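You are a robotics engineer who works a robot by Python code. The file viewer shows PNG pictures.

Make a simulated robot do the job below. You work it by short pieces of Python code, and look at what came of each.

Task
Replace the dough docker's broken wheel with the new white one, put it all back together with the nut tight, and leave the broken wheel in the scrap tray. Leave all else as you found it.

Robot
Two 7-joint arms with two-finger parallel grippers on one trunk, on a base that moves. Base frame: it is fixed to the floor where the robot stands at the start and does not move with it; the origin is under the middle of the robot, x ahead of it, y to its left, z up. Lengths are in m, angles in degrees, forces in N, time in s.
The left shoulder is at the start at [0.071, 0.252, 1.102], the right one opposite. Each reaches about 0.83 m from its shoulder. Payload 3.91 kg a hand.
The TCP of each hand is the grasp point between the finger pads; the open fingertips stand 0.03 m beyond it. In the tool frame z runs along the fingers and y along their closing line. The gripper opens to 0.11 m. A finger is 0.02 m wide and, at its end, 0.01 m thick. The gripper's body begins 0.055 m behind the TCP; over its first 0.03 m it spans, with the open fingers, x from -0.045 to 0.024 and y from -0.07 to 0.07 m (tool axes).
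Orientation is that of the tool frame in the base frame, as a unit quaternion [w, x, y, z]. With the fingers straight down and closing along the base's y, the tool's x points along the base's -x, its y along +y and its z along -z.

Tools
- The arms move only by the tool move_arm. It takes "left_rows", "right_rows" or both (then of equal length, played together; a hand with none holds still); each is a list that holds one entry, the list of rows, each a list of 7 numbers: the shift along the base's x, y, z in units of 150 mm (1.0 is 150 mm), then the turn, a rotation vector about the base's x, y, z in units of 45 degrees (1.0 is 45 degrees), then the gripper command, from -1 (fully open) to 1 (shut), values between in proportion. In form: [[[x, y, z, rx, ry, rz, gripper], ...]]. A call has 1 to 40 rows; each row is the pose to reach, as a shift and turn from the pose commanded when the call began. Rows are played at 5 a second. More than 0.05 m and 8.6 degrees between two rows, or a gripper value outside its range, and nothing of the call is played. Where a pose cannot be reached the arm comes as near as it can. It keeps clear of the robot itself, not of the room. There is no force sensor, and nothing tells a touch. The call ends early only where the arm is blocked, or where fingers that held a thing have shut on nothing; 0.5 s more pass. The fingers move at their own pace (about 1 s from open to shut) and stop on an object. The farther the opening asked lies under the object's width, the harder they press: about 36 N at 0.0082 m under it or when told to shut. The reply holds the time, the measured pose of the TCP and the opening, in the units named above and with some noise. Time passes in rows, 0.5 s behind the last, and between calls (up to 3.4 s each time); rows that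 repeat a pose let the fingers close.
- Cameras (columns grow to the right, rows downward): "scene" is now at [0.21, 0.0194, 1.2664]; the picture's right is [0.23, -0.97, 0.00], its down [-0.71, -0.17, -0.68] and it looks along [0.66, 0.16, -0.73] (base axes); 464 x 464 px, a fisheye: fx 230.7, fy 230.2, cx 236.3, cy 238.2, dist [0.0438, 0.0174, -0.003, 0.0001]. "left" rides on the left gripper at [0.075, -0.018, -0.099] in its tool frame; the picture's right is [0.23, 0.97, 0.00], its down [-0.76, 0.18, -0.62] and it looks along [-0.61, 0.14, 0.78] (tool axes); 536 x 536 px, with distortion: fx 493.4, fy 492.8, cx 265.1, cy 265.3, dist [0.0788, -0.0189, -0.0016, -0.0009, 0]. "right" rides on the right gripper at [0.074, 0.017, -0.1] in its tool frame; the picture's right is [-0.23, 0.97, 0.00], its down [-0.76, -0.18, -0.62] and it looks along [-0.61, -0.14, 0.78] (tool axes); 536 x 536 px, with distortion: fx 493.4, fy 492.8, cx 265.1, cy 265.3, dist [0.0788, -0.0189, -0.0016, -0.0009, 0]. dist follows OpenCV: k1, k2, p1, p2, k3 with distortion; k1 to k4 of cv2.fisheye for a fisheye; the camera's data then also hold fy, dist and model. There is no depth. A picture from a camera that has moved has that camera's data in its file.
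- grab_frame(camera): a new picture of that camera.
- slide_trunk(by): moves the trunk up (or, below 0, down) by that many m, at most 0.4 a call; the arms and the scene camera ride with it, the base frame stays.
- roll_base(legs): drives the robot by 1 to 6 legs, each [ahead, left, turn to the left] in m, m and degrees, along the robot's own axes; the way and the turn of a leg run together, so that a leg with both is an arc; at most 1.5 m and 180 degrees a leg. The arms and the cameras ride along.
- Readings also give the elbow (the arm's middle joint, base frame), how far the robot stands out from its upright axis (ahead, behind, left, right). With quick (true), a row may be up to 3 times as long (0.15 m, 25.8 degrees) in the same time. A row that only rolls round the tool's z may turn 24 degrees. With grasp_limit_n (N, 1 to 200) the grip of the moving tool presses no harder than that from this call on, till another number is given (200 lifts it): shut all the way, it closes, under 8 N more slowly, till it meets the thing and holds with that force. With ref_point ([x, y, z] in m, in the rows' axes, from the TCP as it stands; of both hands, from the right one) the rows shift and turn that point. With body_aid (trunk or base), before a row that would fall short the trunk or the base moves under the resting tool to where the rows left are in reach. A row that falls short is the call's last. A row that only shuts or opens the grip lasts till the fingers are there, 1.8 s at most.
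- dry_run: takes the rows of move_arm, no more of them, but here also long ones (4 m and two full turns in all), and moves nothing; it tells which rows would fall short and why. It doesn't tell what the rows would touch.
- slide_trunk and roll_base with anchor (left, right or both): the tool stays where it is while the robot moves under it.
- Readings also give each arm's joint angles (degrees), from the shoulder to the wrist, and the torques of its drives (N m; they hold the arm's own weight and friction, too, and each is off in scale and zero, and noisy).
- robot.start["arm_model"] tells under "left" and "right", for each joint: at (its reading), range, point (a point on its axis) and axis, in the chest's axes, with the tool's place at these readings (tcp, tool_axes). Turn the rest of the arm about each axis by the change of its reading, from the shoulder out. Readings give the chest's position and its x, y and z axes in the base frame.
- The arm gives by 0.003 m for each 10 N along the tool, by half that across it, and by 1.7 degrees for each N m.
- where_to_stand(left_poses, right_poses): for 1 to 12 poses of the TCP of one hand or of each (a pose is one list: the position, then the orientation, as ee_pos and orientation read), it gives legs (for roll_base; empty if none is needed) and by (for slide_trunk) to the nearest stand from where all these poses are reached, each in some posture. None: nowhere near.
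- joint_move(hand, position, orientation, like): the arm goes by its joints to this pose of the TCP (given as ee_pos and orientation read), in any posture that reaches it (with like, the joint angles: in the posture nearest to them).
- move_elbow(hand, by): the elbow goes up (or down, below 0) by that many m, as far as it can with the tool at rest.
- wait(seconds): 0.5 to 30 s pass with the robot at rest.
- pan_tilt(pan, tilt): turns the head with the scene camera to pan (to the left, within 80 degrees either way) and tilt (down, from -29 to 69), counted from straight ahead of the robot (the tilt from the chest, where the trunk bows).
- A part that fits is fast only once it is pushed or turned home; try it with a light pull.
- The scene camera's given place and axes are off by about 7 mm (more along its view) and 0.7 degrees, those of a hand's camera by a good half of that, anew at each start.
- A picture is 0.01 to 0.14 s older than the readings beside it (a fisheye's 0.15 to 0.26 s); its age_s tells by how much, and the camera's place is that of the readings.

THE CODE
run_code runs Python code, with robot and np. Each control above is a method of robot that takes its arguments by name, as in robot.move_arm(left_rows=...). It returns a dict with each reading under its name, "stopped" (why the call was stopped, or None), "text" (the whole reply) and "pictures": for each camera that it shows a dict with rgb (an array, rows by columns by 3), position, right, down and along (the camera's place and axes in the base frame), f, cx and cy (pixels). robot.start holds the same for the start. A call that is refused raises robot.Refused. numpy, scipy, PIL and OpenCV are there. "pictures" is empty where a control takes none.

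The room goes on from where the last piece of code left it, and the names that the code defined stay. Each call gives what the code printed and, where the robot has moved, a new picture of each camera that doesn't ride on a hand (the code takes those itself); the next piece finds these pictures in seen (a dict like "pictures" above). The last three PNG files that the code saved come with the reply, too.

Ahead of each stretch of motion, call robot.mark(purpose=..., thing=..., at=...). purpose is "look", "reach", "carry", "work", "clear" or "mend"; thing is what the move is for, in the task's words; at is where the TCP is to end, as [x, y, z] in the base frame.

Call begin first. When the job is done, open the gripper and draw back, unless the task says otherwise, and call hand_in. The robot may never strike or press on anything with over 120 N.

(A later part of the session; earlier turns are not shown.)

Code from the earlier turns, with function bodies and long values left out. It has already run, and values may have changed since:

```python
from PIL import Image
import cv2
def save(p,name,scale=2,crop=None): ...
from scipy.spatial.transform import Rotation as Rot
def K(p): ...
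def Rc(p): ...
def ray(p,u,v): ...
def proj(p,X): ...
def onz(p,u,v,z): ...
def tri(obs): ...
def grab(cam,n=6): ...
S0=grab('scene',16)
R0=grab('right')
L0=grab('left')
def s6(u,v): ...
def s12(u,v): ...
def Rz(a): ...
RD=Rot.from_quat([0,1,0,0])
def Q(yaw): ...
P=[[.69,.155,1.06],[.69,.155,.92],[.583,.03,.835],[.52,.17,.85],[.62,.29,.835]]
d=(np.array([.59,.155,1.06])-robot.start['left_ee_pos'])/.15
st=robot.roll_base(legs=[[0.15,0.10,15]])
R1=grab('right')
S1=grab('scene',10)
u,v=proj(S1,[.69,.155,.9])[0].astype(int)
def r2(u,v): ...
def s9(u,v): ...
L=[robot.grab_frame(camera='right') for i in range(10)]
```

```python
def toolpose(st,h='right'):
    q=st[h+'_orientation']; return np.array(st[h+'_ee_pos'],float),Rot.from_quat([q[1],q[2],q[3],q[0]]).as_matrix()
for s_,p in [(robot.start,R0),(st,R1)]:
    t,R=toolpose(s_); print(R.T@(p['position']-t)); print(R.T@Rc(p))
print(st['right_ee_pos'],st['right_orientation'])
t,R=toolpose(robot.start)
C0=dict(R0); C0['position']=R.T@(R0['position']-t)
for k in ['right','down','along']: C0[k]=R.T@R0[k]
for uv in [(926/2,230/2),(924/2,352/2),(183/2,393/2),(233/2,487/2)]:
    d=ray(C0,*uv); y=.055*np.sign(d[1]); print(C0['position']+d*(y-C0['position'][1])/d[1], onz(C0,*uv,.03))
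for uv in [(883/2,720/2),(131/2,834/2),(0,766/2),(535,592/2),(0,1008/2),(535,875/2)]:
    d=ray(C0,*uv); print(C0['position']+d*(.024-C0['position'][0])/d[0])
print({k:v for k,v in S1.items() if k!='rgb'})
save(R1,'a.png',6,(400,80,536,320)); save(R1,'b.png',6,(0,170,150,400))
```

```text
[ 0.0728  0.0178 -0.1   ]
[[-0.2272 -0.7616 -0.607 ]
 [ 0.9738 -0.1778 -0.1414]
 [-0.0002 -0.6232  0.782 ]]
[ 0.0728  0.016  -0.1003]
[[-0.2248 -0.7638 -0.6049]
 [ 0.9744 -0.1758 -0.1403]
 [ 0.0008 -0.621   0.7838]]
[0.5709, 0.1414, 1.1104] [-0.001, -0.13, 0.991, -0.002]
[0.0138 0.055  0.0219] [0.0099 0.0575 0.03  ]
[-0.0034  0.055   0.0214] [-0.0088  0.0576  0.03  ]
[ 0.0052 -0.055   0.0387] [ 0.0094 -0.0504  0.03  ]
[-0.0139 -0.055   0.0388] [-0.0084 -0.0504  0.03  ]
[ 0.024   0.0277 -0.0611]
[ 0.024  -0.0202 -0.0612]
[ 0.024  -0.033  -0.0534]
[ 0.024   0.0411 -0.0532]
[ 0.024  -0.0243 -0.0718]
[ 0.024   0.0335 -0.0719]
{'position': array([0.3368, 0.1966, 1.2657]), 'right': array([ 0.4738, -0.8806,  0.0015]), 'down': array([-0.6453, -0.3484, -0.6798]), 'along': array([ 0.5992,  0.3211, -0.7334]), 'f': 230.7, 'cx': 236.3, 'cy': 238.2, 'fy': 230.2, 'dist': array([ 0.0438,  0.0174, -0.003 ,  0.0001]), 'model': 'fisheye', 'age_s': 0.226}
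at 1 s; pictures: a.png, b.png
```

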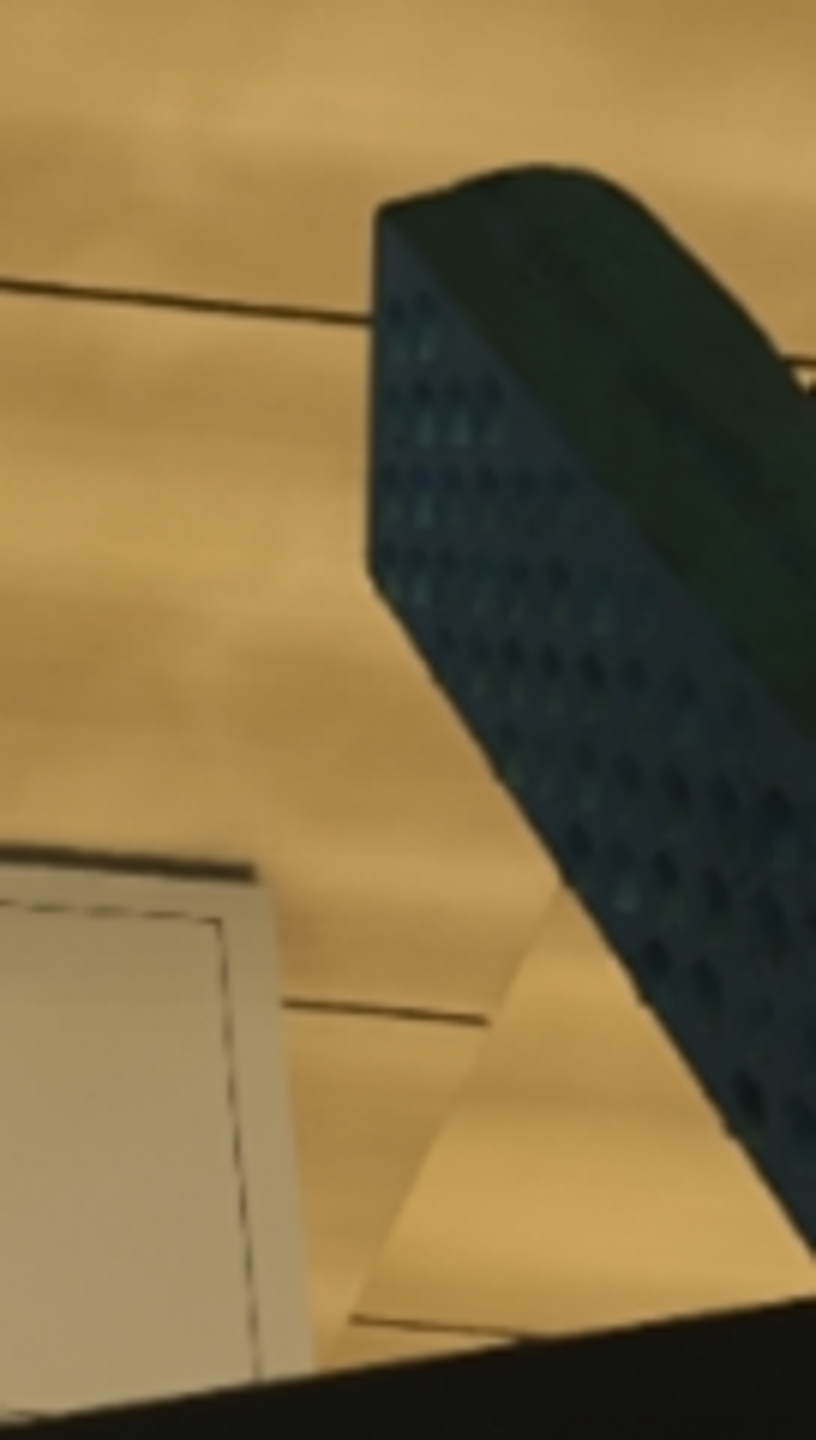

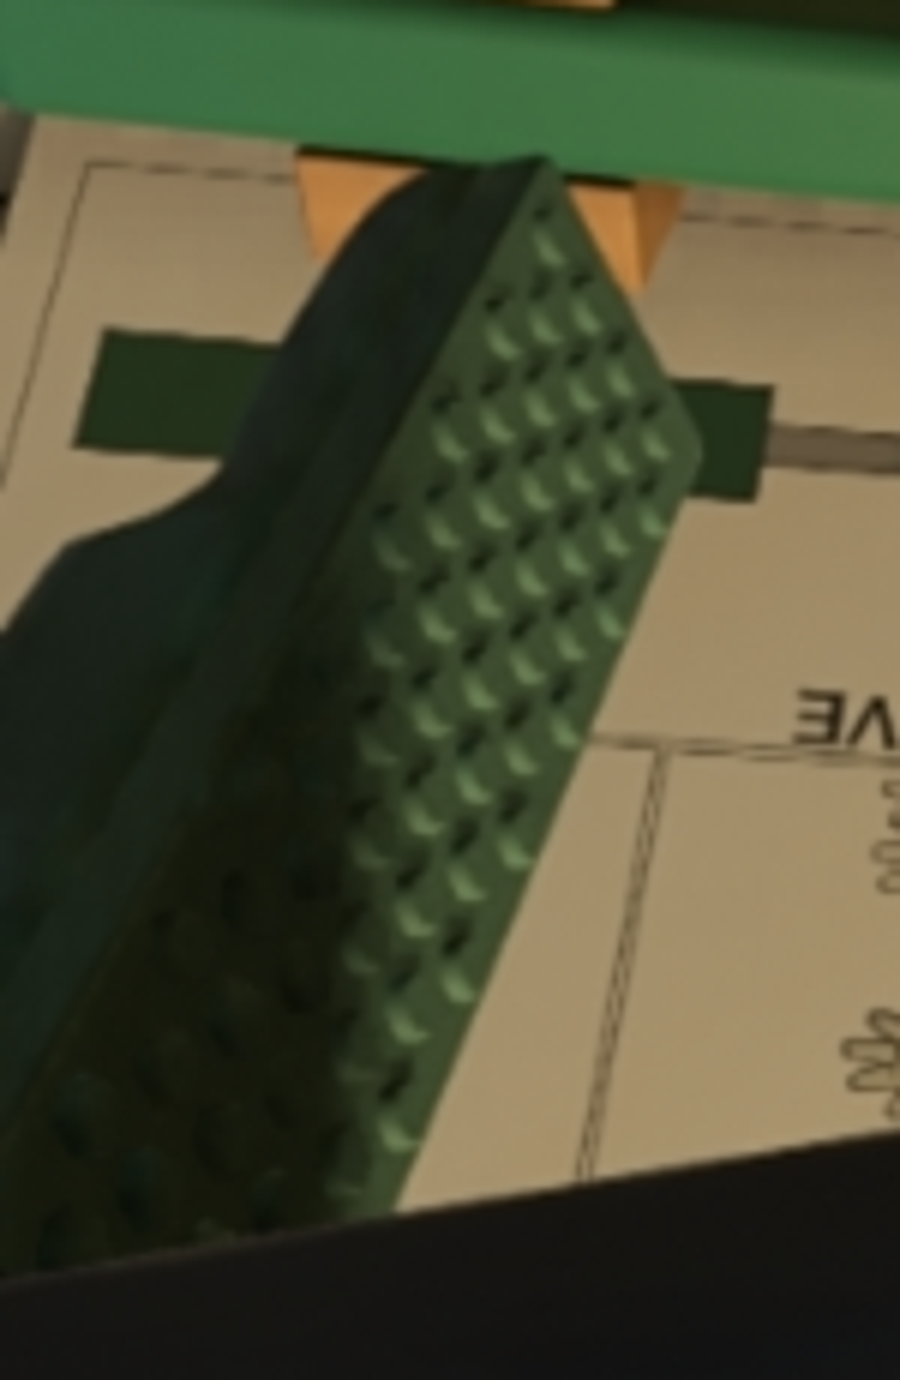

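```python
MR=Rot.from_matrix(RD.as_matrix().T@Rc(R0)).as_matrix(); MP=np.array([.074,.017,-.1])
def tool_from_cam(p):
    R=Rot.from_matrix(Rc(p)@MR.T).as_matrix(); return p['position']-R@MP,R
def ypr(R): return (Rot.from_matrix(R)*RD.inv()).as_euler('zyx',degrees=True)
t,R=tool_from_cam(R1); print(t,ypr(R), ypr(toolpose(st)[1]))
cmd=dict(p=np.array([.5712,.1412,1.1106]),yaw=15.0,g=-1.0)
def gw(w): return 1-2*w/.11
def mkrows(pts):
    return [[list((np.array(p)-cmd['p'])/.15)+[0,0,(y-cmd['yaw'])/45,float(g)] for p,y,g in pts]]
def seg(p0,y0,g0,p1,y1,g1,n,ease=True):
    o=[]
    for i in range(1,n+1):
        s=i/n; e=(0.5*s+0.5*(3*s*s-2*s**3)) if ease else s
        o.append((np.array(p0)+(np.array(p1)-p0)*e,y0+(y1-y0)*s,g0+(g1-g0)*s))
    return o
LOG=[]
def play(pts,**kw):
    global st
    st=robot.move_arm(right_rows=mkrows(pts),**kw)
    if st['stopped']: print('STOPPED',st['stopped'],st['text'])
    cmd['p']=np.array(pts[-1][0],float); cmd['yaw']=pts[-1][1]; cmd['g']=pts[-1][2]
    t,R=toolpose(st); LOG.append((dict(cmd),st))
    print('t',st['time_s'],'cmd',cmd['p'],round(cmd['yaw'],1),'err mm',np.round((t-cmd['p'])*1e3,1),'ypr',np.round(ypr(R),2),'w',st['right_gripper_width'])
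    print('  q',st['right_joint angles'],'tau',st['right_joint torques'],'chest',st['chest position'])
    return st
def go(p=None,yaw=None,g=None,n=None,v=.025,**kw):
    p=cmd['p'] if p is None else np.array(p,float); yaw=cmd['yaw'] if yaw is None else yaw; g=cmd['g'] if g is None else g
    if n is None: n=int(max(1,np.ceil(np.linalg.norm(p-cmd['p'])/v),np.ceil(abs(yaw-cmd['yaw'])/8.4)))
    return play(seg(cmd['p'],cmd['yaw'],cmd['g'],p,yaw,g,n),**kw)
def dry(pts): print(robot.dry_run(right_rows=mkrows(pts))['text'])
print(onz(R1,*r2(445,767),.965),onz(R1,*r2(445,767),.96))
for ye in (-200,-215,-230,-245,-260):
    print(ye); dry([([.63,.147,1.07],-60,-1),([.68,.147,1.04],-150,-1),([.687,.147,1.02],ye,-1),([.687,.147,.98],ye,-1),([.687,.147,.98],ye+110,-1),([.687,.147,.98],ye+220,-1),([.687,.147,.98],ye+320,-1)])
```

```text
[0.572  0.1408 1.1105] [15.0842  0.245  -0.3067] [14.947   0.0839 -0.2423]
[0.6807 0.1457 0.965 ] [0.6845 0.1458 0.96  ]
-200
right hand would fall short: row 7 (row 7: joint 7 at its end (1 is at the shoulder); short by 0.0 m and 48.0 degrees; another posture of the arm reaches the last pose; with body_aid the robot looks for a place from which the rows are in reach)
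-215
right hand would fall short: row 7 (row 7: joint 7 at its end (1 is at the shoulder); short by 0.0 m and 33.0 degrees; another posture of the arm reaches the last pose; with body_aid the robot looks for a place from which the rows are in reach)
-230
right hand would fall short: row 7 (row 7: joint 7 at its end (1 is at the shoulder); short by 0.003 m and 17.0 degrees; another posture of the arm reaches the last pose; with body_aid the robot looks for a place from which the rows are in reach)
-245
right hand would fall short: row 7 (row 7: joint 7 at its end (1 is at the shoulder); short by 0.0 m and 3.0 degrees; another posture of the arm reaches the last pose; with body_aid the robot looks for a place from which the rows are in reach)
-260
every row is in reach
at 1 s; pictures: scene
```

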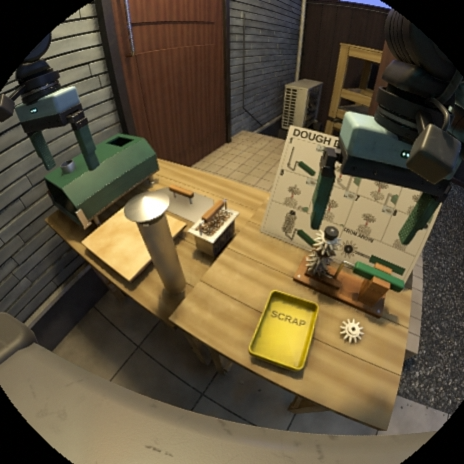

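```python
print('board top',tri([(S0,*s6(192,82)),(S1,289.5,125)]), 'bottom',onz(R1,443,226,.795))
robot.mark(purpose='reach',thing='the nut',at=[.687,.146,1.02])
go([.645,.145,1.075],-60,gw(.09))
R2=grab('right'); print(tool_from_cam(R2)[0],ypr(tool_from_cam(R2)[1])); save(R2,'r.png',2)
```

```text
board top (array([1.0164, 0.3779, 1.0346]), [array([-0.3,  0.9]), array([ 0.6, -0.9])]) bottom [0.7681 0.3236 0.795 ]
t 3.7 cmd [0.645 0.145 1.075] -60.0 err mm [-2.6 -4.   0.2] ypr [-59.9    0.04   0.16] w 0.0893
  q [141.1, 28.3, -90.6, 95.7, -70.1, 97.4, -36.4] tau [18.05, 0.62, 6.73, -2.04, 0.13, -0.04, -0.04] chest [0.1878, 0.134, 1.112]
[0.6432 0.1418 1.0758] [-60.0472   0.0322   0.1904]
at 4 s; pictures: scene, r.png
```

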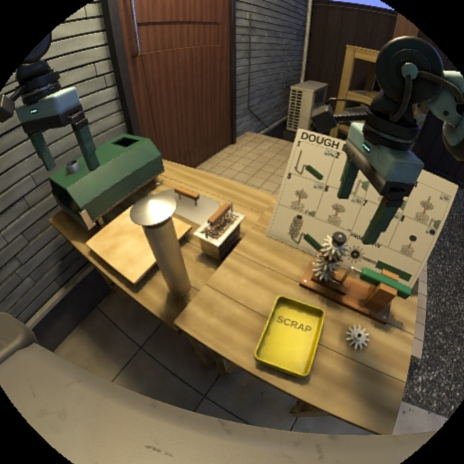

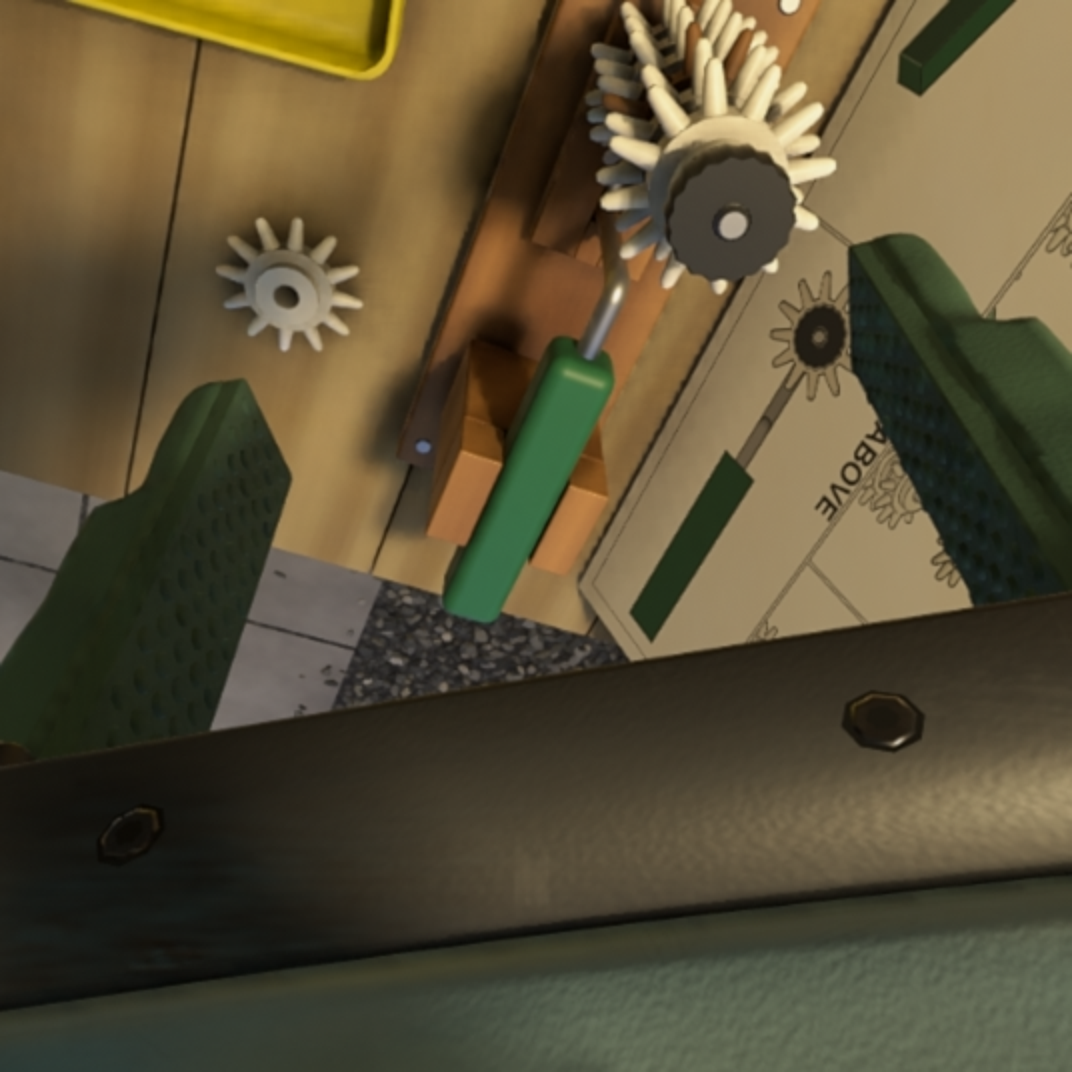

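```python
R2=grab('right'); S2=grab('scene'); print(tool_from_cam(R2)[0],ypr(tool_from_cam(R2)[1]))
print('axle',tri([(R1,*r2(445,767)),(R2,733/2-.5,224/2-.5)]))
cmd['p']=np.array([.643,.1417,1.0755])
go([.683,.143,1.035],-160,gw(.075))
R3=grab('right'); print(tool_from_cam(R3)[0],ypr(tool_from_cam(R3)[1])); save(R2,'r0.png',2); save(R3,'r.png',2)
```

```text
[0.6432 0.1418 1.0758] [-60.0472   0.0322   0.1904]
axle (array([0.6898, 0.1455, 0.9537]), [array([-0.8,  0.7]), array([-0.4, -1.6])])
t 6.7 cmd [0.683 0.143 1.035] -160.0 err mm [-0.5 -1.7  0.1] ypr [-159.85    0.15    0.21] w 0.0746
  q [144.3, 26.5, -103.8, 89.7, -67.8, 87.9, 55.2] tau [19.25, 1.41, 6.77, -2.47, 0.08, 0.01, -0.03] chest [0.1888, 0.1335, 1.111]
[0.6817 0.143  1.0348] [-159.9296    0.2556    0.2342]
at 7 s; pictures: scene, r0.png, r.png
```

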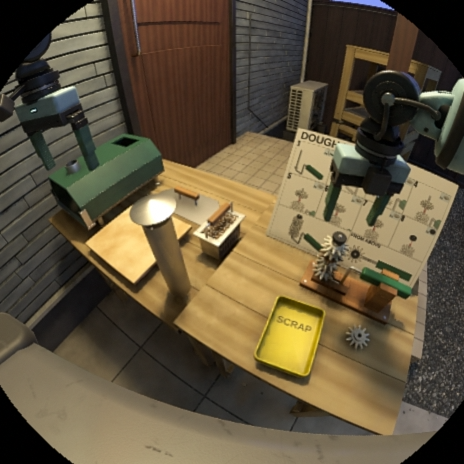

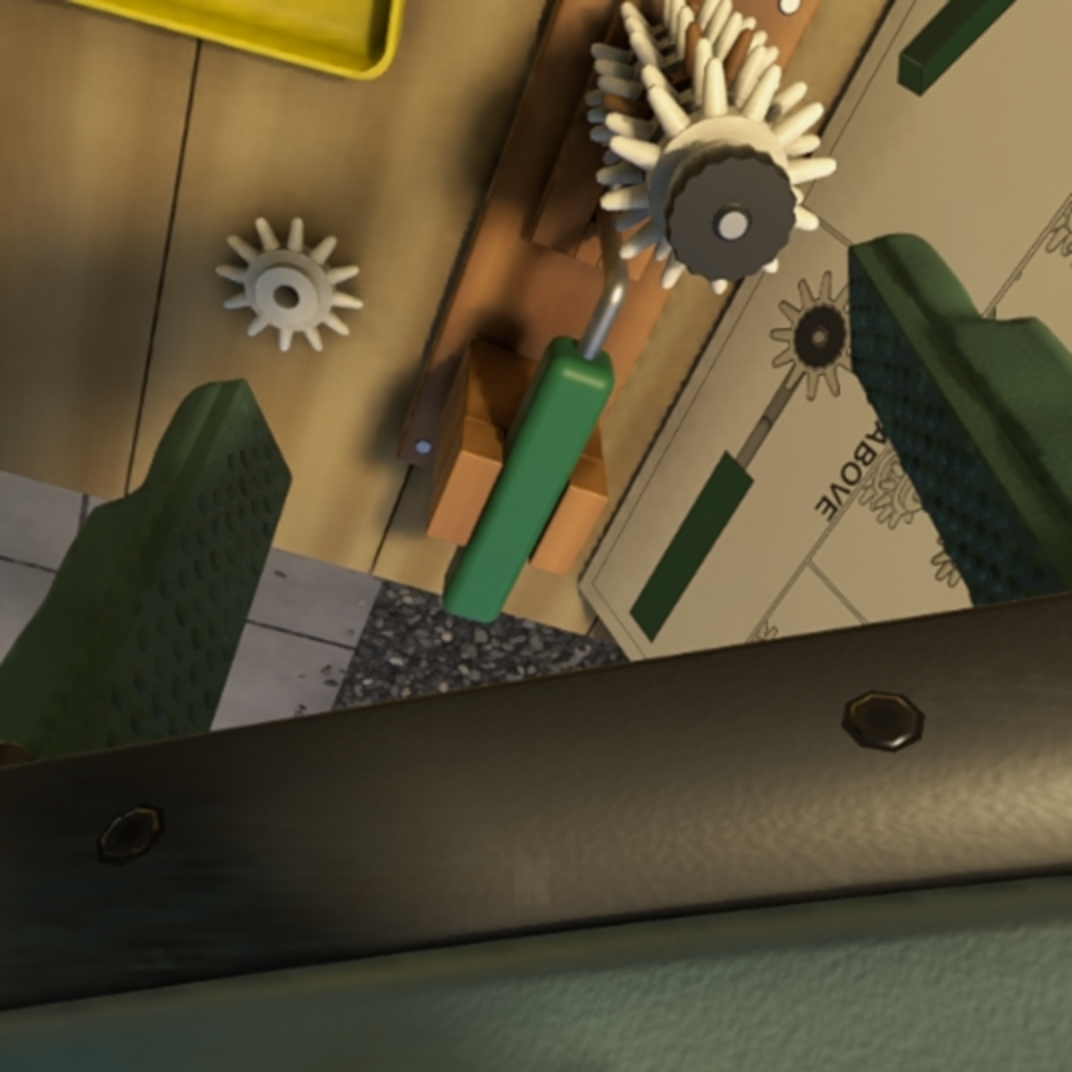

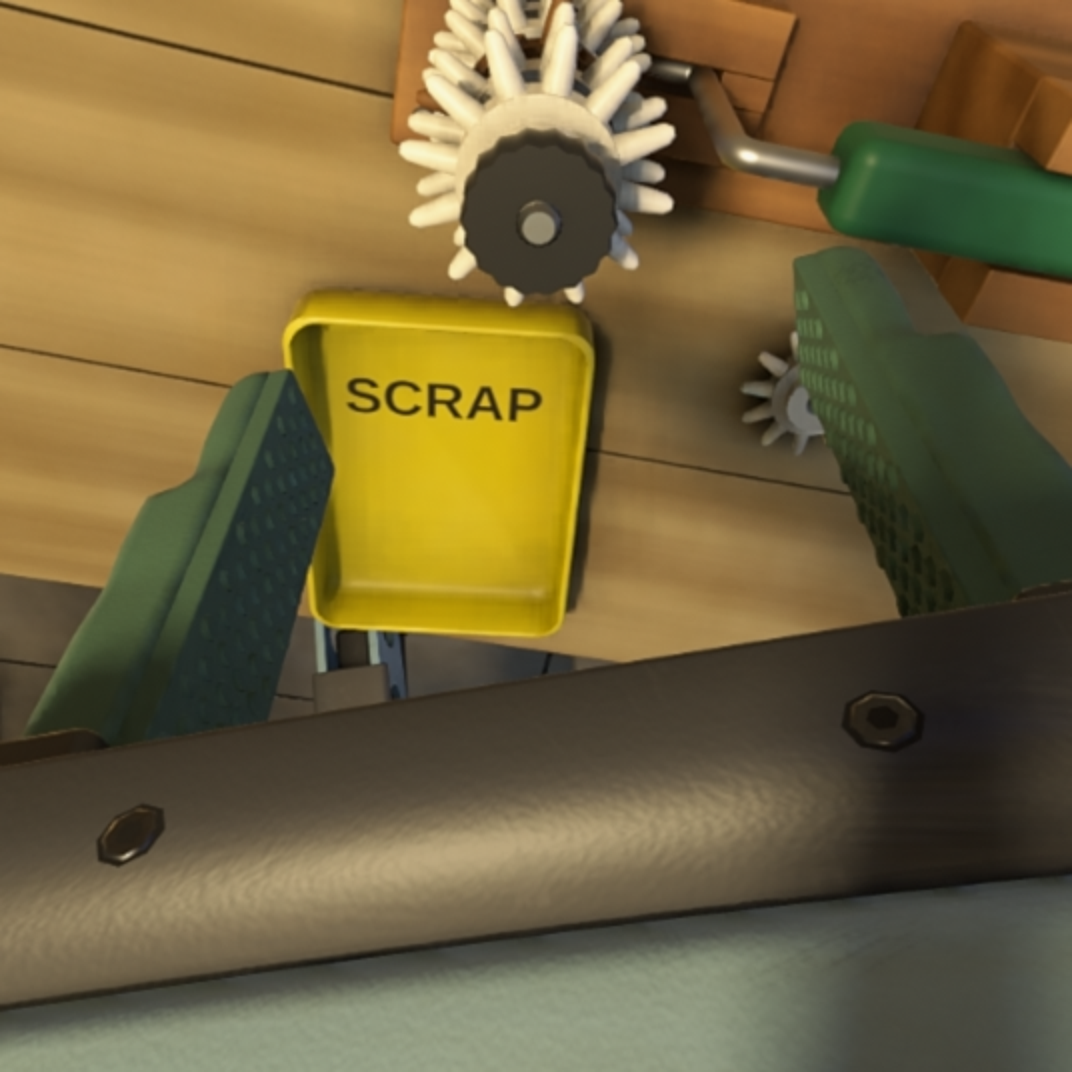

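```python
R3=grab('right'); S3=grab('scene')
print('axle',tri([(R3,539/2-.5,227/2-.5),(R2,733/2-.5,224/2-.5)]))
robot.mark(purpose='reach',thing='the nut',at=[.687,.144,1.0])
go([.687,.144,1.0],-260,gw(.06))
R4=grab('right'); print(tool_from_cam(R4)[0],ypr(tool_from_cam(R4)[1])); save(R4,'r.png',2)
```

```text
axle (array([0.6885, 0.1445, 0.958 ]), [array([-4.2, -2.5]), array([-2.6,  3.3])])
t 9.9 cmd [0.687 0.144 1.   ] -260.0 err mm [-0.8 -1.3  0.5] ypr [100.14   0.09   0.07] w 0.0591
  q [149.7, 23.5, -117.5, 90.8, -62.0, 76.8, 152.2] tau [19.12, 0.32, 6.28, -3.46, 0.16, 0.0, 0.06] chest [0.1889, 0.1335, 1.1107]
[0.6863 0.144  0.9993] [100.2249   0.0796  -0.047 ]
at 10 s; pictures: scene, r.png
```

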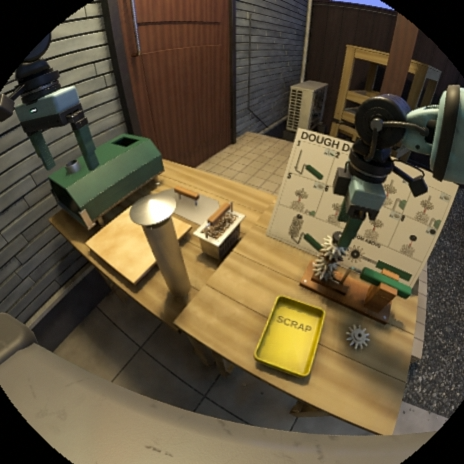

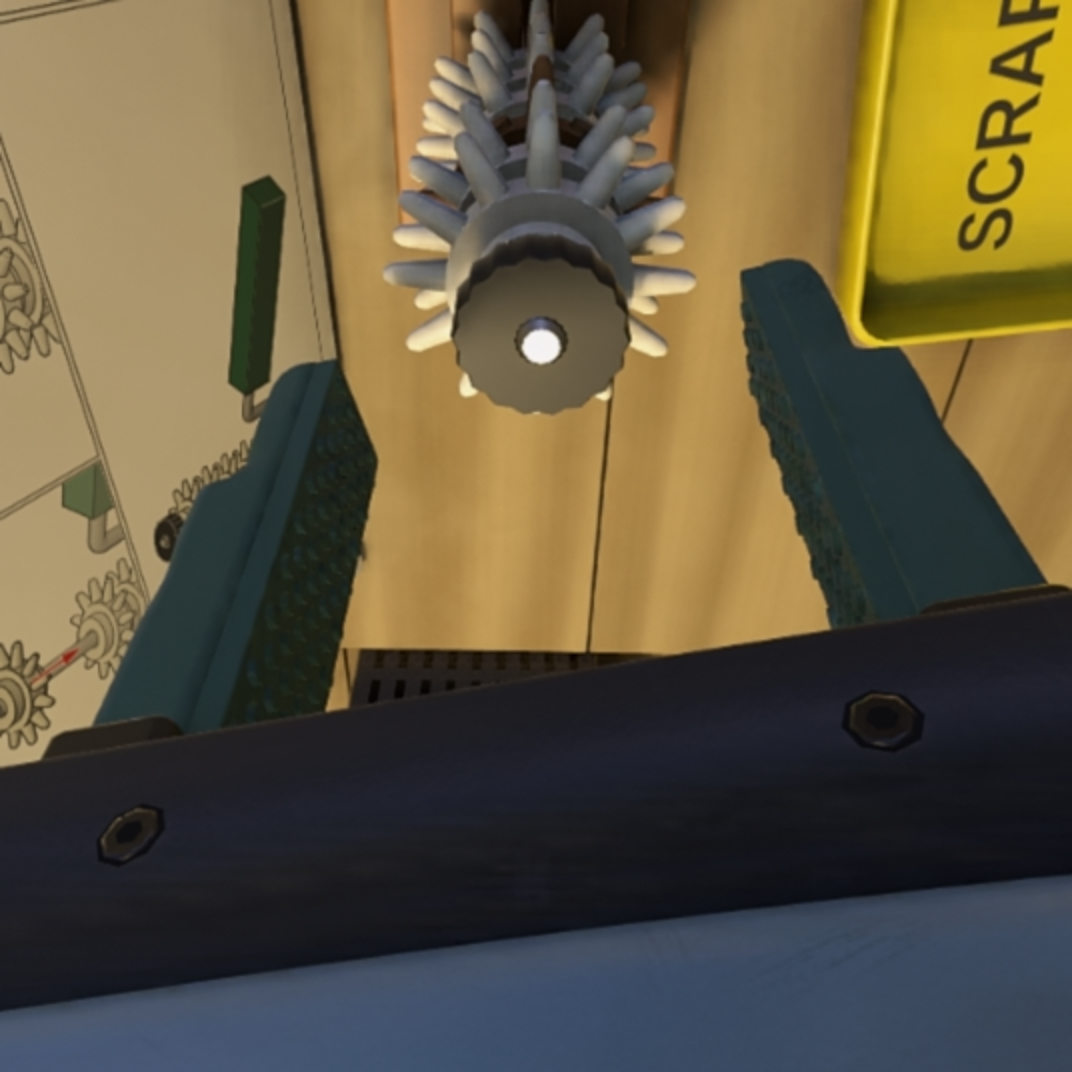

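```python
R4=grab('right'); S4=grab('scene')
from scipy.optimize import least_squares
from scipy.ndimage import map_coordinates,gaussian_filter
def gray(p): return p['rgb'].mean(2)
def ell(p,u,v,r0,r1,sign,img=None,angs=None):
    g=gaussian_filter(gray(p) if img is None else img,.5)
    for it in range(3):
        P=[]
        for a in (np.linspace(0,2*np.pi,48,endpoint=False) if angs is None else np.radians(angs)):
            rs=np.arange(r0,r1,.1); x=u+rs*np.cos(a); y=v+rs*np.sin(a)
            d=np.gradient(map_coordinates(g,[y,x],order=3))*sign; i=np.argmax(d); P.append((x[i],y[i]))
        P=np.array(P,np.float32); e=cv2.fitEllipse(P); u,v=e[0]
    return e,P
AX={}
for n,p,uv,r in [('R1',R1,(268.5,253),(2,7)),('R2',R2,(366,111.5),(4,9)),('R3',R3,(269,113),(5,10.5)),('R4',R4,(270,172),(6,12))]:
    e,_=ell(p,*uv,*r,-1); AX[n]=e[0]; print(n,e)
for n,p,uv,r in [('R0',R0,(440,159.3),(2,8)),('R2',R2,(142.5,147),(3,9))]:
    e,_=ell(p,*uv,*r,1); print(n,e)
def mont(items,name,half=25,sc=8,cols=3):
    ims=[]
    for p,u,v in items:
        a=np.pad(p['rgb'],((half,half),(half,half),(0,0)))[v:v+2*half,u:u+2*half]
        a=(255*(a/255)**.7).astype(np.uint8)
        a=cv2.resize(a,None,fx=sc,fy=sc,interpolation=cv2.INTER_CUBIC); c=int((half+.5)*sc)
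        cv2.drawMarker(a,(c,c),(255,0,0),cv2.MARKER_CROSS,10,1); ims.append(a)
    while len(ims)%cols: ims.append(ims[0]*0)
    Image.fromarray(np.vstack([np.hstack(ims[i:i+cols]) for i in range(0,len(ims),cols)])).save(name)
mont([(R0,424,287),(R0,472,281),(R1,40,144),(R1,99,150),(R2,214,268),(R2,231,225),(R3,243,193),(R4,494,38),(R1,194,249),(R2,409,168),(R2,211,223),(R1,51,93),
(R2,425,123),(R2,121,189),(R2,145,238),(R3,397,130),(R3,145,184),(R3,167,234),(R4,370,135),(R4,168,179)],'m.png',half=12,sc=10,cols=5)
save(R4,'r.png',5,(170,0,370,220))
```

```text
R1 ((268.6771240234375, 253.24954223632812), (7.696954250335693, 9.816034317016602), 88.41891479492188)
R2 ((366.0992126464844, 112.2109375), (12.585674285888672, 14.526442527770996), 50.21025085449219)
R3 ((268.9388427734375, 113.63446807861328), (16.077543258666992, 16.321537017822266), 86.4198989868164)
R4 ((270.1774597167969, 172.80616760253906), (16.93599510192871, 18.974267959594727), 89.48377227783203)
R0 ((440.17938232421875, 159.48428344726562), (9.266366958618164, 12.046793937683105), 58.30242156982422)
R2 ((142.69537353515625, 148.0318603515625), (10.998723983764648, 13.155631065368652), 117.81207275390625)
at 10 s; pictures: m.png, r.png
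```

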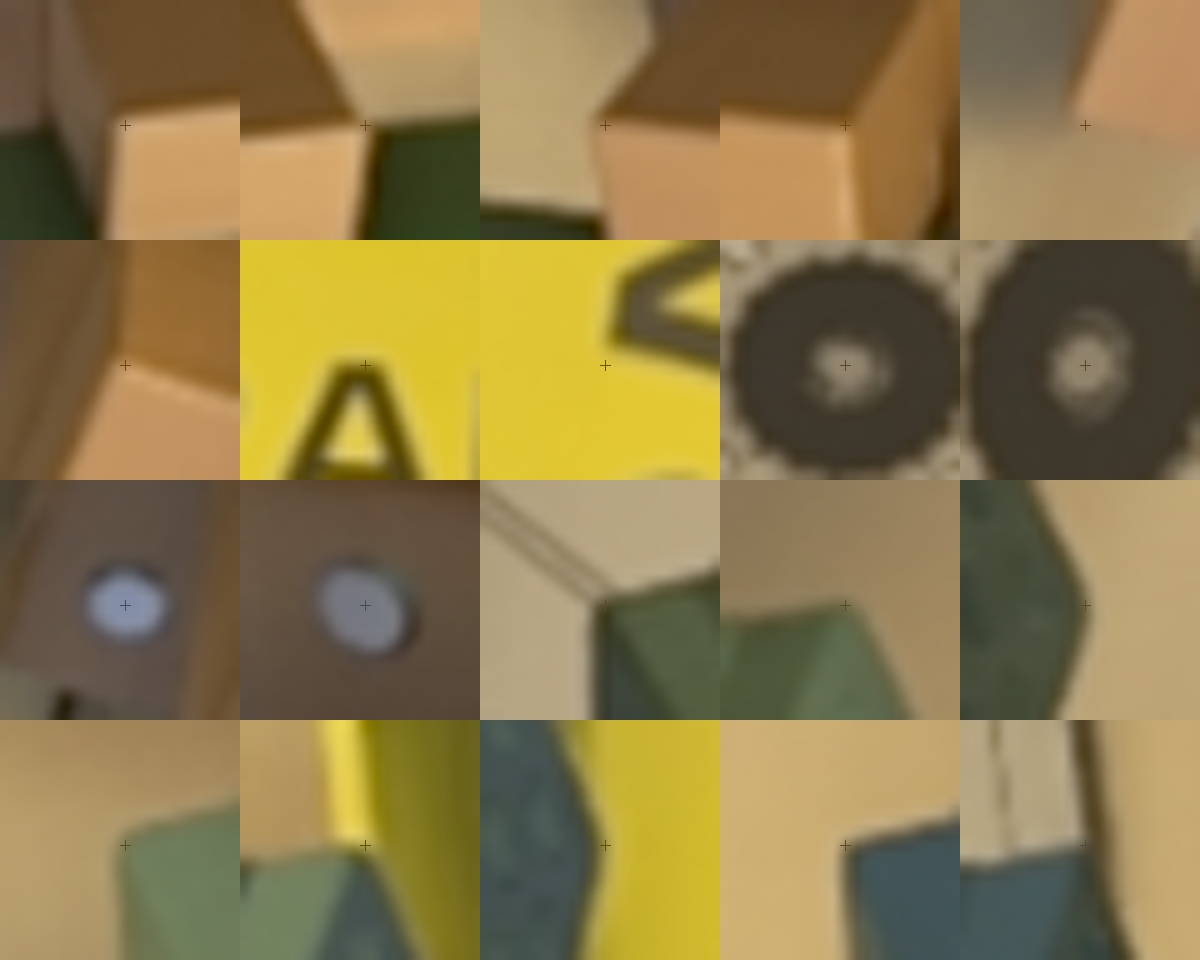

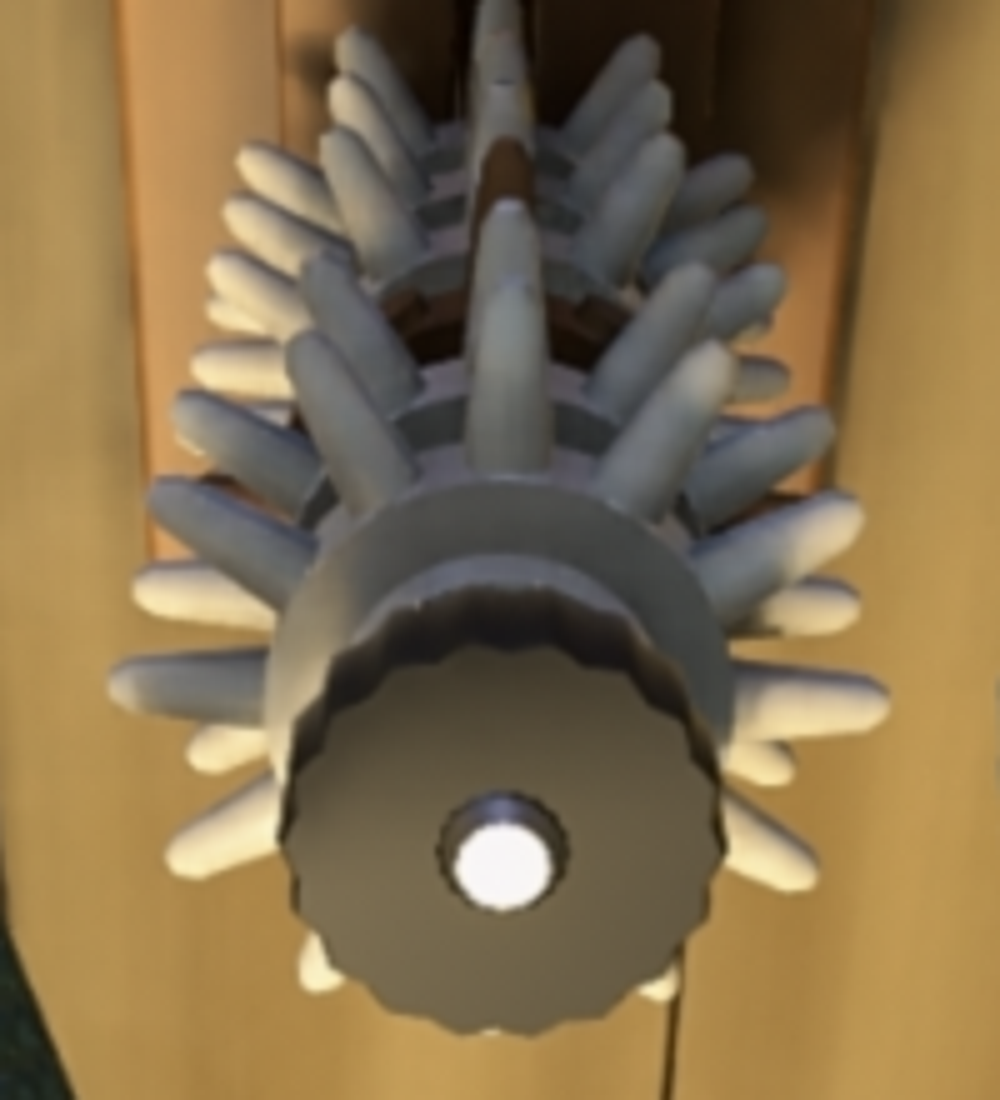

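```python
def camat(t,R,he):
    M=Rot.from_rotvec(he[3:]).as_matrix()@MR; C=R@M
    return dict(position=t+R@(MP+he[:3]),right=C[:,0],down=C[:,1],along=C[:,2],f=493.4,fy=492.8,cx=265.1,cy=265.3,dist=R0['dist'],model='radial')
def meanpose(p,s):
    t1,Ra=tool_from_cam(p); t2,Rb=toolpose(s); return (t1+t2)/2,Rot.from_matrix([Ra,Rb]).mean().as_matrix()
VW=[meanpose(R0,robot.start),tool_from_cam(R1),meanpose(R2,LOG[0][1]),meanpose(R3,LOG[1][1]),meanpose(R4,LOG[2][1])]
SG=[(.002,.2),(.003,.4),(.0004,.08),(.0004,.08),(.0004,.08)]
F={'axle':{1:AX['R1'],2:AX['R2'],3:AX['R3'],4:AX['R4']},
 'new':{0:(440.2,159.5),1:(104,3.5),2:(142.7,148.0)},
 'scr':{0:(382.3,231.5),1:(50.6,93.3),2:(211.1,223.1)},
 'b1':{0:(422.7,286.6),1:(472.6,281),2:(213,267.6)},'A':{3:(242.4,193),4:(495,32.5)},'pic':{1:(194,249),2:(409,168)},
 'b2':{0:(472.6,281),1:(99.4,150),2:(230.8,224.8)}}
F['b1'][1]=(39.1,143.3)
FING=[(.11,1,1,(462.5,114.2)),(.11,-1,1,(460.8,175)),(.11,1,-1,(90.3,195.3)),(.11,-1,-1,(117,244)),(.0895,1,1,(424.2,123)),(.0895,1,-1,(121.3,188.7)),(.0895,-1,-1,(145.2,238)),
 (.0746,1,1,(396.5,129.2)),(.0746,1,-1,(145.3,184)),(.0746,-1,-1,(166.4,233.5)),(.0595,1,1,(369.9,135)),(.0595,1,-1,(168.2,179.1))]
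def r5(u,v): return (170+u/5-.5,v/5-.5)
def h2(u,v): return (u/2-.5,v/2-.5)
TIPS=[(4,0,r5(*x)) for x in [(110,683),(152,490),(298,335),(722,343),(862,508),(888,707),(815,880),(168,865)]]+\
 [(4,1,r5(*x)) for x in [(134,587),(174,402),(312,253),(703,263),(831,420),(858,608)]]+[(4,3,r5(*x)) for x in [(329,130),(674,136),(208,262),(783,275)]]+\
 [(4,5,r5(*x)) for x in [(345,29),(649,35),(238,152),(750,165)]]+\
 [(3,0,h2(*x)) for x in [(401,149),(411,220),(674,131),(672,204),(425,72),(644,57),(492,30),(568,23),(453,278),(636,266)]]+\
 [(2,0,h2(*x)) for x in [(835,164),(816,226),(820,105),(775,68),(713,58),(649,67+15),(611,143),(602,202)] if x[0]!=649]+\
 [(1,0,r2(*x)) for x in [(238,632),(258,722),(651,678),(472,476),(358,486),(574,511)]]+[(1,5,r2(*x)) for x in [(465,182),(372,196),(553,220),(607,287),(302,248)]]
names=list(F)
def unpack(x):
    he=x[:6]; n=len(VW); cs=[camat(VW[i][0]+x[6+6*i:9+6*i],Rot.from_rotvec(x[9+6*i:12+6*i]).as_matrix()@VW[i][1],he) for i in range(n)]
    o=6+6*n; return he,cs,x[o:o+3*len(names)].reshape(-1,3),x[o+3*len(names):]
def res(x,v=False):
    he,cs,X,e=unpack(x); r=[he[:3]/.004,he[3:]/np.radians(.45)]
    for i,(a,b) in enumerate(SG): r+=[x[6+6*i:9+6*i]/a,x[9+6*i:12+6*i]/np.radians(b)]
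    for j,n in enumerate(names):
        for i,uv in F[n].items():
            r.append((proj(cs[i],X[j])[0]-uv)/(.25 if n=='axle' else .6))
            if v: print(n,i,r[-1])
    c=camat(np.zeros(3),np.eye(3),he)
    for w,sx,sy,uv in FING:
        r.append((proj(c,[sx*e[0],sy*(w/2+e[1]),e[2]])[0]-uv)/.8)
        if v: print('f',r[-1])
    r.append([(e[0]-.01)/.001,e[1]/.0005,(e[2]-.03)/.0007])
    for i,k,uv in TIPS:
        a=e[6]+np.arange(12)*np.pi/6; T=np.c_[X[0,0]+e[3]*np.cos(a)+e[7]*k*e[5],X[0,1]+e[3]*np.sin(a)+e[8]*k*e[5],np.full(12,e[4]-k*e[5])]
        d=proj(cs[i],T)-uv; r.append(d[np.argmin((d**2).sum(1))]/1.0)
        if v: print('t',i,k,r[-1])
    return np.concatenate(r)
PS=[R0,R1,R2,R3,R4]
x0=np.r_[np.zeros(36),np.concatenate([tri([(PS[i],*uv) for i,uv in F[n].items()])[0] for n in names]),.01,0,.03,.03,.93,.02,np.radians(-4),0,0]
so=least_squares(res,x0,x_scale=1e-3,loss='soft_l1'); HE,cs,X,e=unpack(so.x); res(so.x,True)
sd=np.sqrt(np.diag(np.linalg.inv(so.jac.T@so.jac)))
print(HE[:3],np.degrees(HE[3:]),sd[:6]); print(dict(zip(names,X)),sd[36:42]); print(e,sd[-9:]); print(so.x[6:36].reshape(-1,6))
```

```text
axle 1 [-0.1272 -0.1533]
axle 2 [-0.3338  0.1625]
axle 3 [ 0.0937 -0.717 ]
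axle 4 [-0.0168  0.5719]
new 0 [0.0306 0.1503]
new 1 [ 0.3501 -0.5192]
new 2 [0.2832 0.4593]
scr 0 [ 0.065  -0.1449]
scr 1 [ 0.1095 -0.1164]
scr 2 [0.132  0.2996]
b1 0 [0.271  0.0035]
b1 1 [-0.9647  0.2199]
b1 2 [ 0.1239 -0.912 ]
A 3 [-0.0372  0.0548]
A 4 [-0.0375 -0.0291]
pic 1 [ 0.0985 -0.1085]
pic 2 [0.041  0.1095]
b2 0 [-0.3766  0.1137]
b2 1 [0.1376 0.6873]
b2 2 [-0.6688 -0.3935]
f [ 0.0271 -0.0802]
f [ 0.352  -0.3322]
f [ 0.1185 -0.1625]
f [-0.9319 -0.19  ]
f [-0.2893 -0.0353]
f [0.6008 0.0269]
f [0.3339 0.2162]
f [ 0.2465 -0.0351]
f [-0.6047 -0.066 ]
f [0.6293 0.6109]
f [-0.3097  0.3438]
f [ 0.2222 -0.0933]
t 4 0 [-0.4538  0.3241]
t 4 0 [-0.7648 -0.2723]
t 4 0 [-0.365  -0.1502]
t 4 0 [0.635  0.5056]
t 4 0 [-0.0853 -0.293 ]
t 4 0 [ 0.1549 -0.7938]
t 4 0 [-0.1342 -0.4147]
t 4 0 [ 0.6764 -0.2682]
t 4 1 [-0.1188  0.0569]
t 4 1 [-0.4062 -0.2448]
t 4 1 [-0.5413  0.3544]
t 4 1 [0.4247 0.4964]
t 4 1 [ 0.2093 -0.4262]
t 4 1 [ 0.1239 -0.5997]
t 4 3 [ 0.2424 -0.4965]
t 4 3 [-0.1784  0.245 ]
t 4 3 [ 0.4307 -0.5945]
t 4 3 [ 0.3183 -0.0654]
t 4 5 [0.2321 0.2193]
t 4 5 [-0.0674  0.7915]
t 4 5 [ 0.296  -0.4835]
t 4 5 [-0.3831 -0.2048]
t 3 0 [-0.5808 -0.2896]
t 3 0 [-0.2517  0.5528]
t 3 0 [ 0.3111 -0.1753]
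t 3 0 [0.1096 0.5161]
t 3 0 [1.3882 2.4168]
t 3 0 [-3.0049  2.7951]
t 3 0 [-0.7558 -0.3796]
t 3 0 [0.7404 0.3692]
t 3 0 [-0.3498 -0.6196]
t 3 0 [ 0.1501 -0.031 ]
t 2 0 [-0.0243  0.6095]
t 2 0 [ 0.3166 -0.4074]
t 2 0 [0.624  0.4256]
t 2 0 [ 0.6599 -1.2799]
t 2 0 [-0.1282  0.2114]
t 2 0 [-0.1233 -0.746 ]
t 2 0 [-0.4262  0.5293]
t 1 0 [0.1388 0.4687]
t 1 0 [ 0.2516 -0.1805]
t 1 0 [-0.2614 -0.7966]
t 1 0 [-0.2142 -0.3732]
t 1 0 [0.2942 0.5052]
t 1 0 [ 0.1145 -0.1559]
t 1 5 [0.2203 0.7176]
t 1 5 [0.4905 0.5037]
t 1 5 [-0.3088 -0.4194]
t 1 5 [-0.3002 -0.4207]
t 1 5 [0.3894 0.8788]
[-0.0001 -0.0023 -0.0042] [-0.0911  0.1536  0.0732] [0.0007 0.0004 0.0011 0.0017 0.0032 0.0018]
{'axle': array([0.687 , 0.1441, 0.96  ]), 'new': array([0.5764, 0.0232, 0.8175]), 'scr': array([ 0.6429, -0.0313,  0.8148]), 'b1': array([ 0.6472, -0.0131,  0.8973]), 'A': array([0.5605, 0.1486, 0.8031]), 'pic': array([0.7719, 0.0779, 0.8428]), 'b2': array([0.6501, 0.0267, 0.8975])} [0.0003 0.0003 0.001  0.0009 0.001  0.0024]
[ 0.0095  0.0006  0.0301  0.0284  0.9337  0.0181 -0.0785  0.0008  0.0013] [0.0001 0.0003 0.0007 0.0002 0.0011 0.0003 0.0033 0.0033 0.0039]
[[ 0.0013 -0.0004  0.0003  0.     -0.0009 -0.0008]
 [-0.0008  0.0001  0.0007  0.0002  0.001   0.0017]
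 [-0.0002 -0.0001 -0.     -0.     -0.     -0.0001]
 [ 0.0002  0.0001 -0.0002  0.0002  0.0002 -0.0001]
 [ 0.      0.      0.0002 -0.0005  0.0001  0.0001]]
at 10 s; pictures: none, as the robot has not moved
```

```python
A=X[0].copy()
def withimg(c,p): d=dict(c); d['rgb']=p['rgb']; return d
CS=[withimg(c,p) for c,p in zip(cs,PS)]
def circ(c,r,z,n=72):
    a=np.linspace(0,2*np.pi,n); return np.c_[c[0]+r*np.cos(a),c[1]+r*np.sin(a),np.full(n,z)]
def fitrz(c,pts,ctr,z0):
    f=lambda x:[np.linalg.norm(onz(c,*p,x[1])[:2]-ctr[:2])-x[0] for p in pts]
    s=least_squares(f,[.015,z0],x_scale=1e-3,gtol=1e-15); return s.x,np.round(s.fun*1e3,2)
print('nut top',fitrz(CS[4],[r5(*x) for x in [(470,645),(548,645),(618,668),(677,712),(713,775),(720,848),(706,915),(665,975),(605,1015),(530,1036),(455,1032),(382,1007),(327,960),(295,897),(288,828),(305,760),(343,702),(402,662)]],A,.955))
print('nut bottom',fitrz(CS[4],[r5(*x) for x in [(472,586),(545,587),(611,607),(408,602),(352,640)]],A,.945))
print('nut hole',fitrz(CS[4],[r5(*x) for x in [(437,845),(570,848),(503,790),(456,806),(552,808)]],A,.955))
print('disc top',fitrz(CS[4],[r5(*x) for x in [(510,475),(400,497),(320,557),(270,660),(266,730),(615,503),(690,570),(732,670),(732,740)]],A,.937))
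print('hub base',fitrz(CS[4],[r5(*x) for x in [(505,552),(430,568),(375,612),(580,573),(630,615)]],A,.937))
print('axle top',fitrz(CS[4],[r5(*x) for x in [(455,866),(551,866),(503,823),(503,909)]],A,.96))
def overlay(c,curves,name,box,sc=5,gam=.75):
    a=(255*(c['rgb'][box[1]:box[3],box[0]:box[2]]/255)**gam).astype(np.uint8); a=cv2.resize(a,None,fx=sc,fy=sc,interpolation=cv2.INTER_CUBIC)
    cols=[(255,0,0),(0,255,0),(0,120,255),(255,0,255),(0,255,255),(255,128,0)]
    for i,C in enumerate(curves):
        for u,v in proj(c,C): cv2.circle(a,(int(round((u-box[0]+.5)*sc-.5)),int(round((v-box[1]+.5)*sc-.5))),1,cols[i%6],-1)
    Image.fromarray(a).save(name)
N=X[1].copy()
overlay(CS[2],[circ(N,.0045,N[2]),circ(N,.013,N[2]),circ(N,.017,N[2]-.005),circ(N,.013,N[2]-.005)],'a.png',(100,100,190,185),11)
overlay(CS[0],[circ(N,.0045,N[2]),circ(N,.013,N[2]),circ(N,.017,N[2]-.005),circ(N,.013,N[2]-.005)],'b.png',(395,115,475,195),11,1)
overlay(CS[1],[circ(A,.015,.955),circ(A,.015,.943),circ(A,.017,.9377)],'c.png',(220,180,320,280),10,.6)
```

```text
nut top (array([0.0143, 0.9578]), array([-0.16, -0.07,  0.05,  0.21,  0.14, -0.1 ,  0.09,  0.16,  0.02,
       -0.05, -0.14,  0.07,  0.06, -0.11, -0.21, -0.12,  0.11,  0.06]))
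nut bottom (array([0.0149, 0.9502]), array([-0.07, -0.03,  0.11,  0.06, -0.08]))
nut hole (array([0.0044, 0.9578]), array([-0.04,  0.01, -0.05,  0.06,  0.02]))
disc top (array([0.0169, 0.9368]), array([ 0.07,  0.04, -0.02, -0.09,  0.07,  0.05, -0.14, -0.08,  0.1 ]))
hub base (array([0.0114, 0.9361]), array([ 0.02,  0.01, -0.05, -0.03,  0.05]))
axle top (array([0.0031, 0.9599]), array([ 0.04, -0.01, -0.02, -0.02]))
at 10 s; pictures: a.png, b.png, c.png
```

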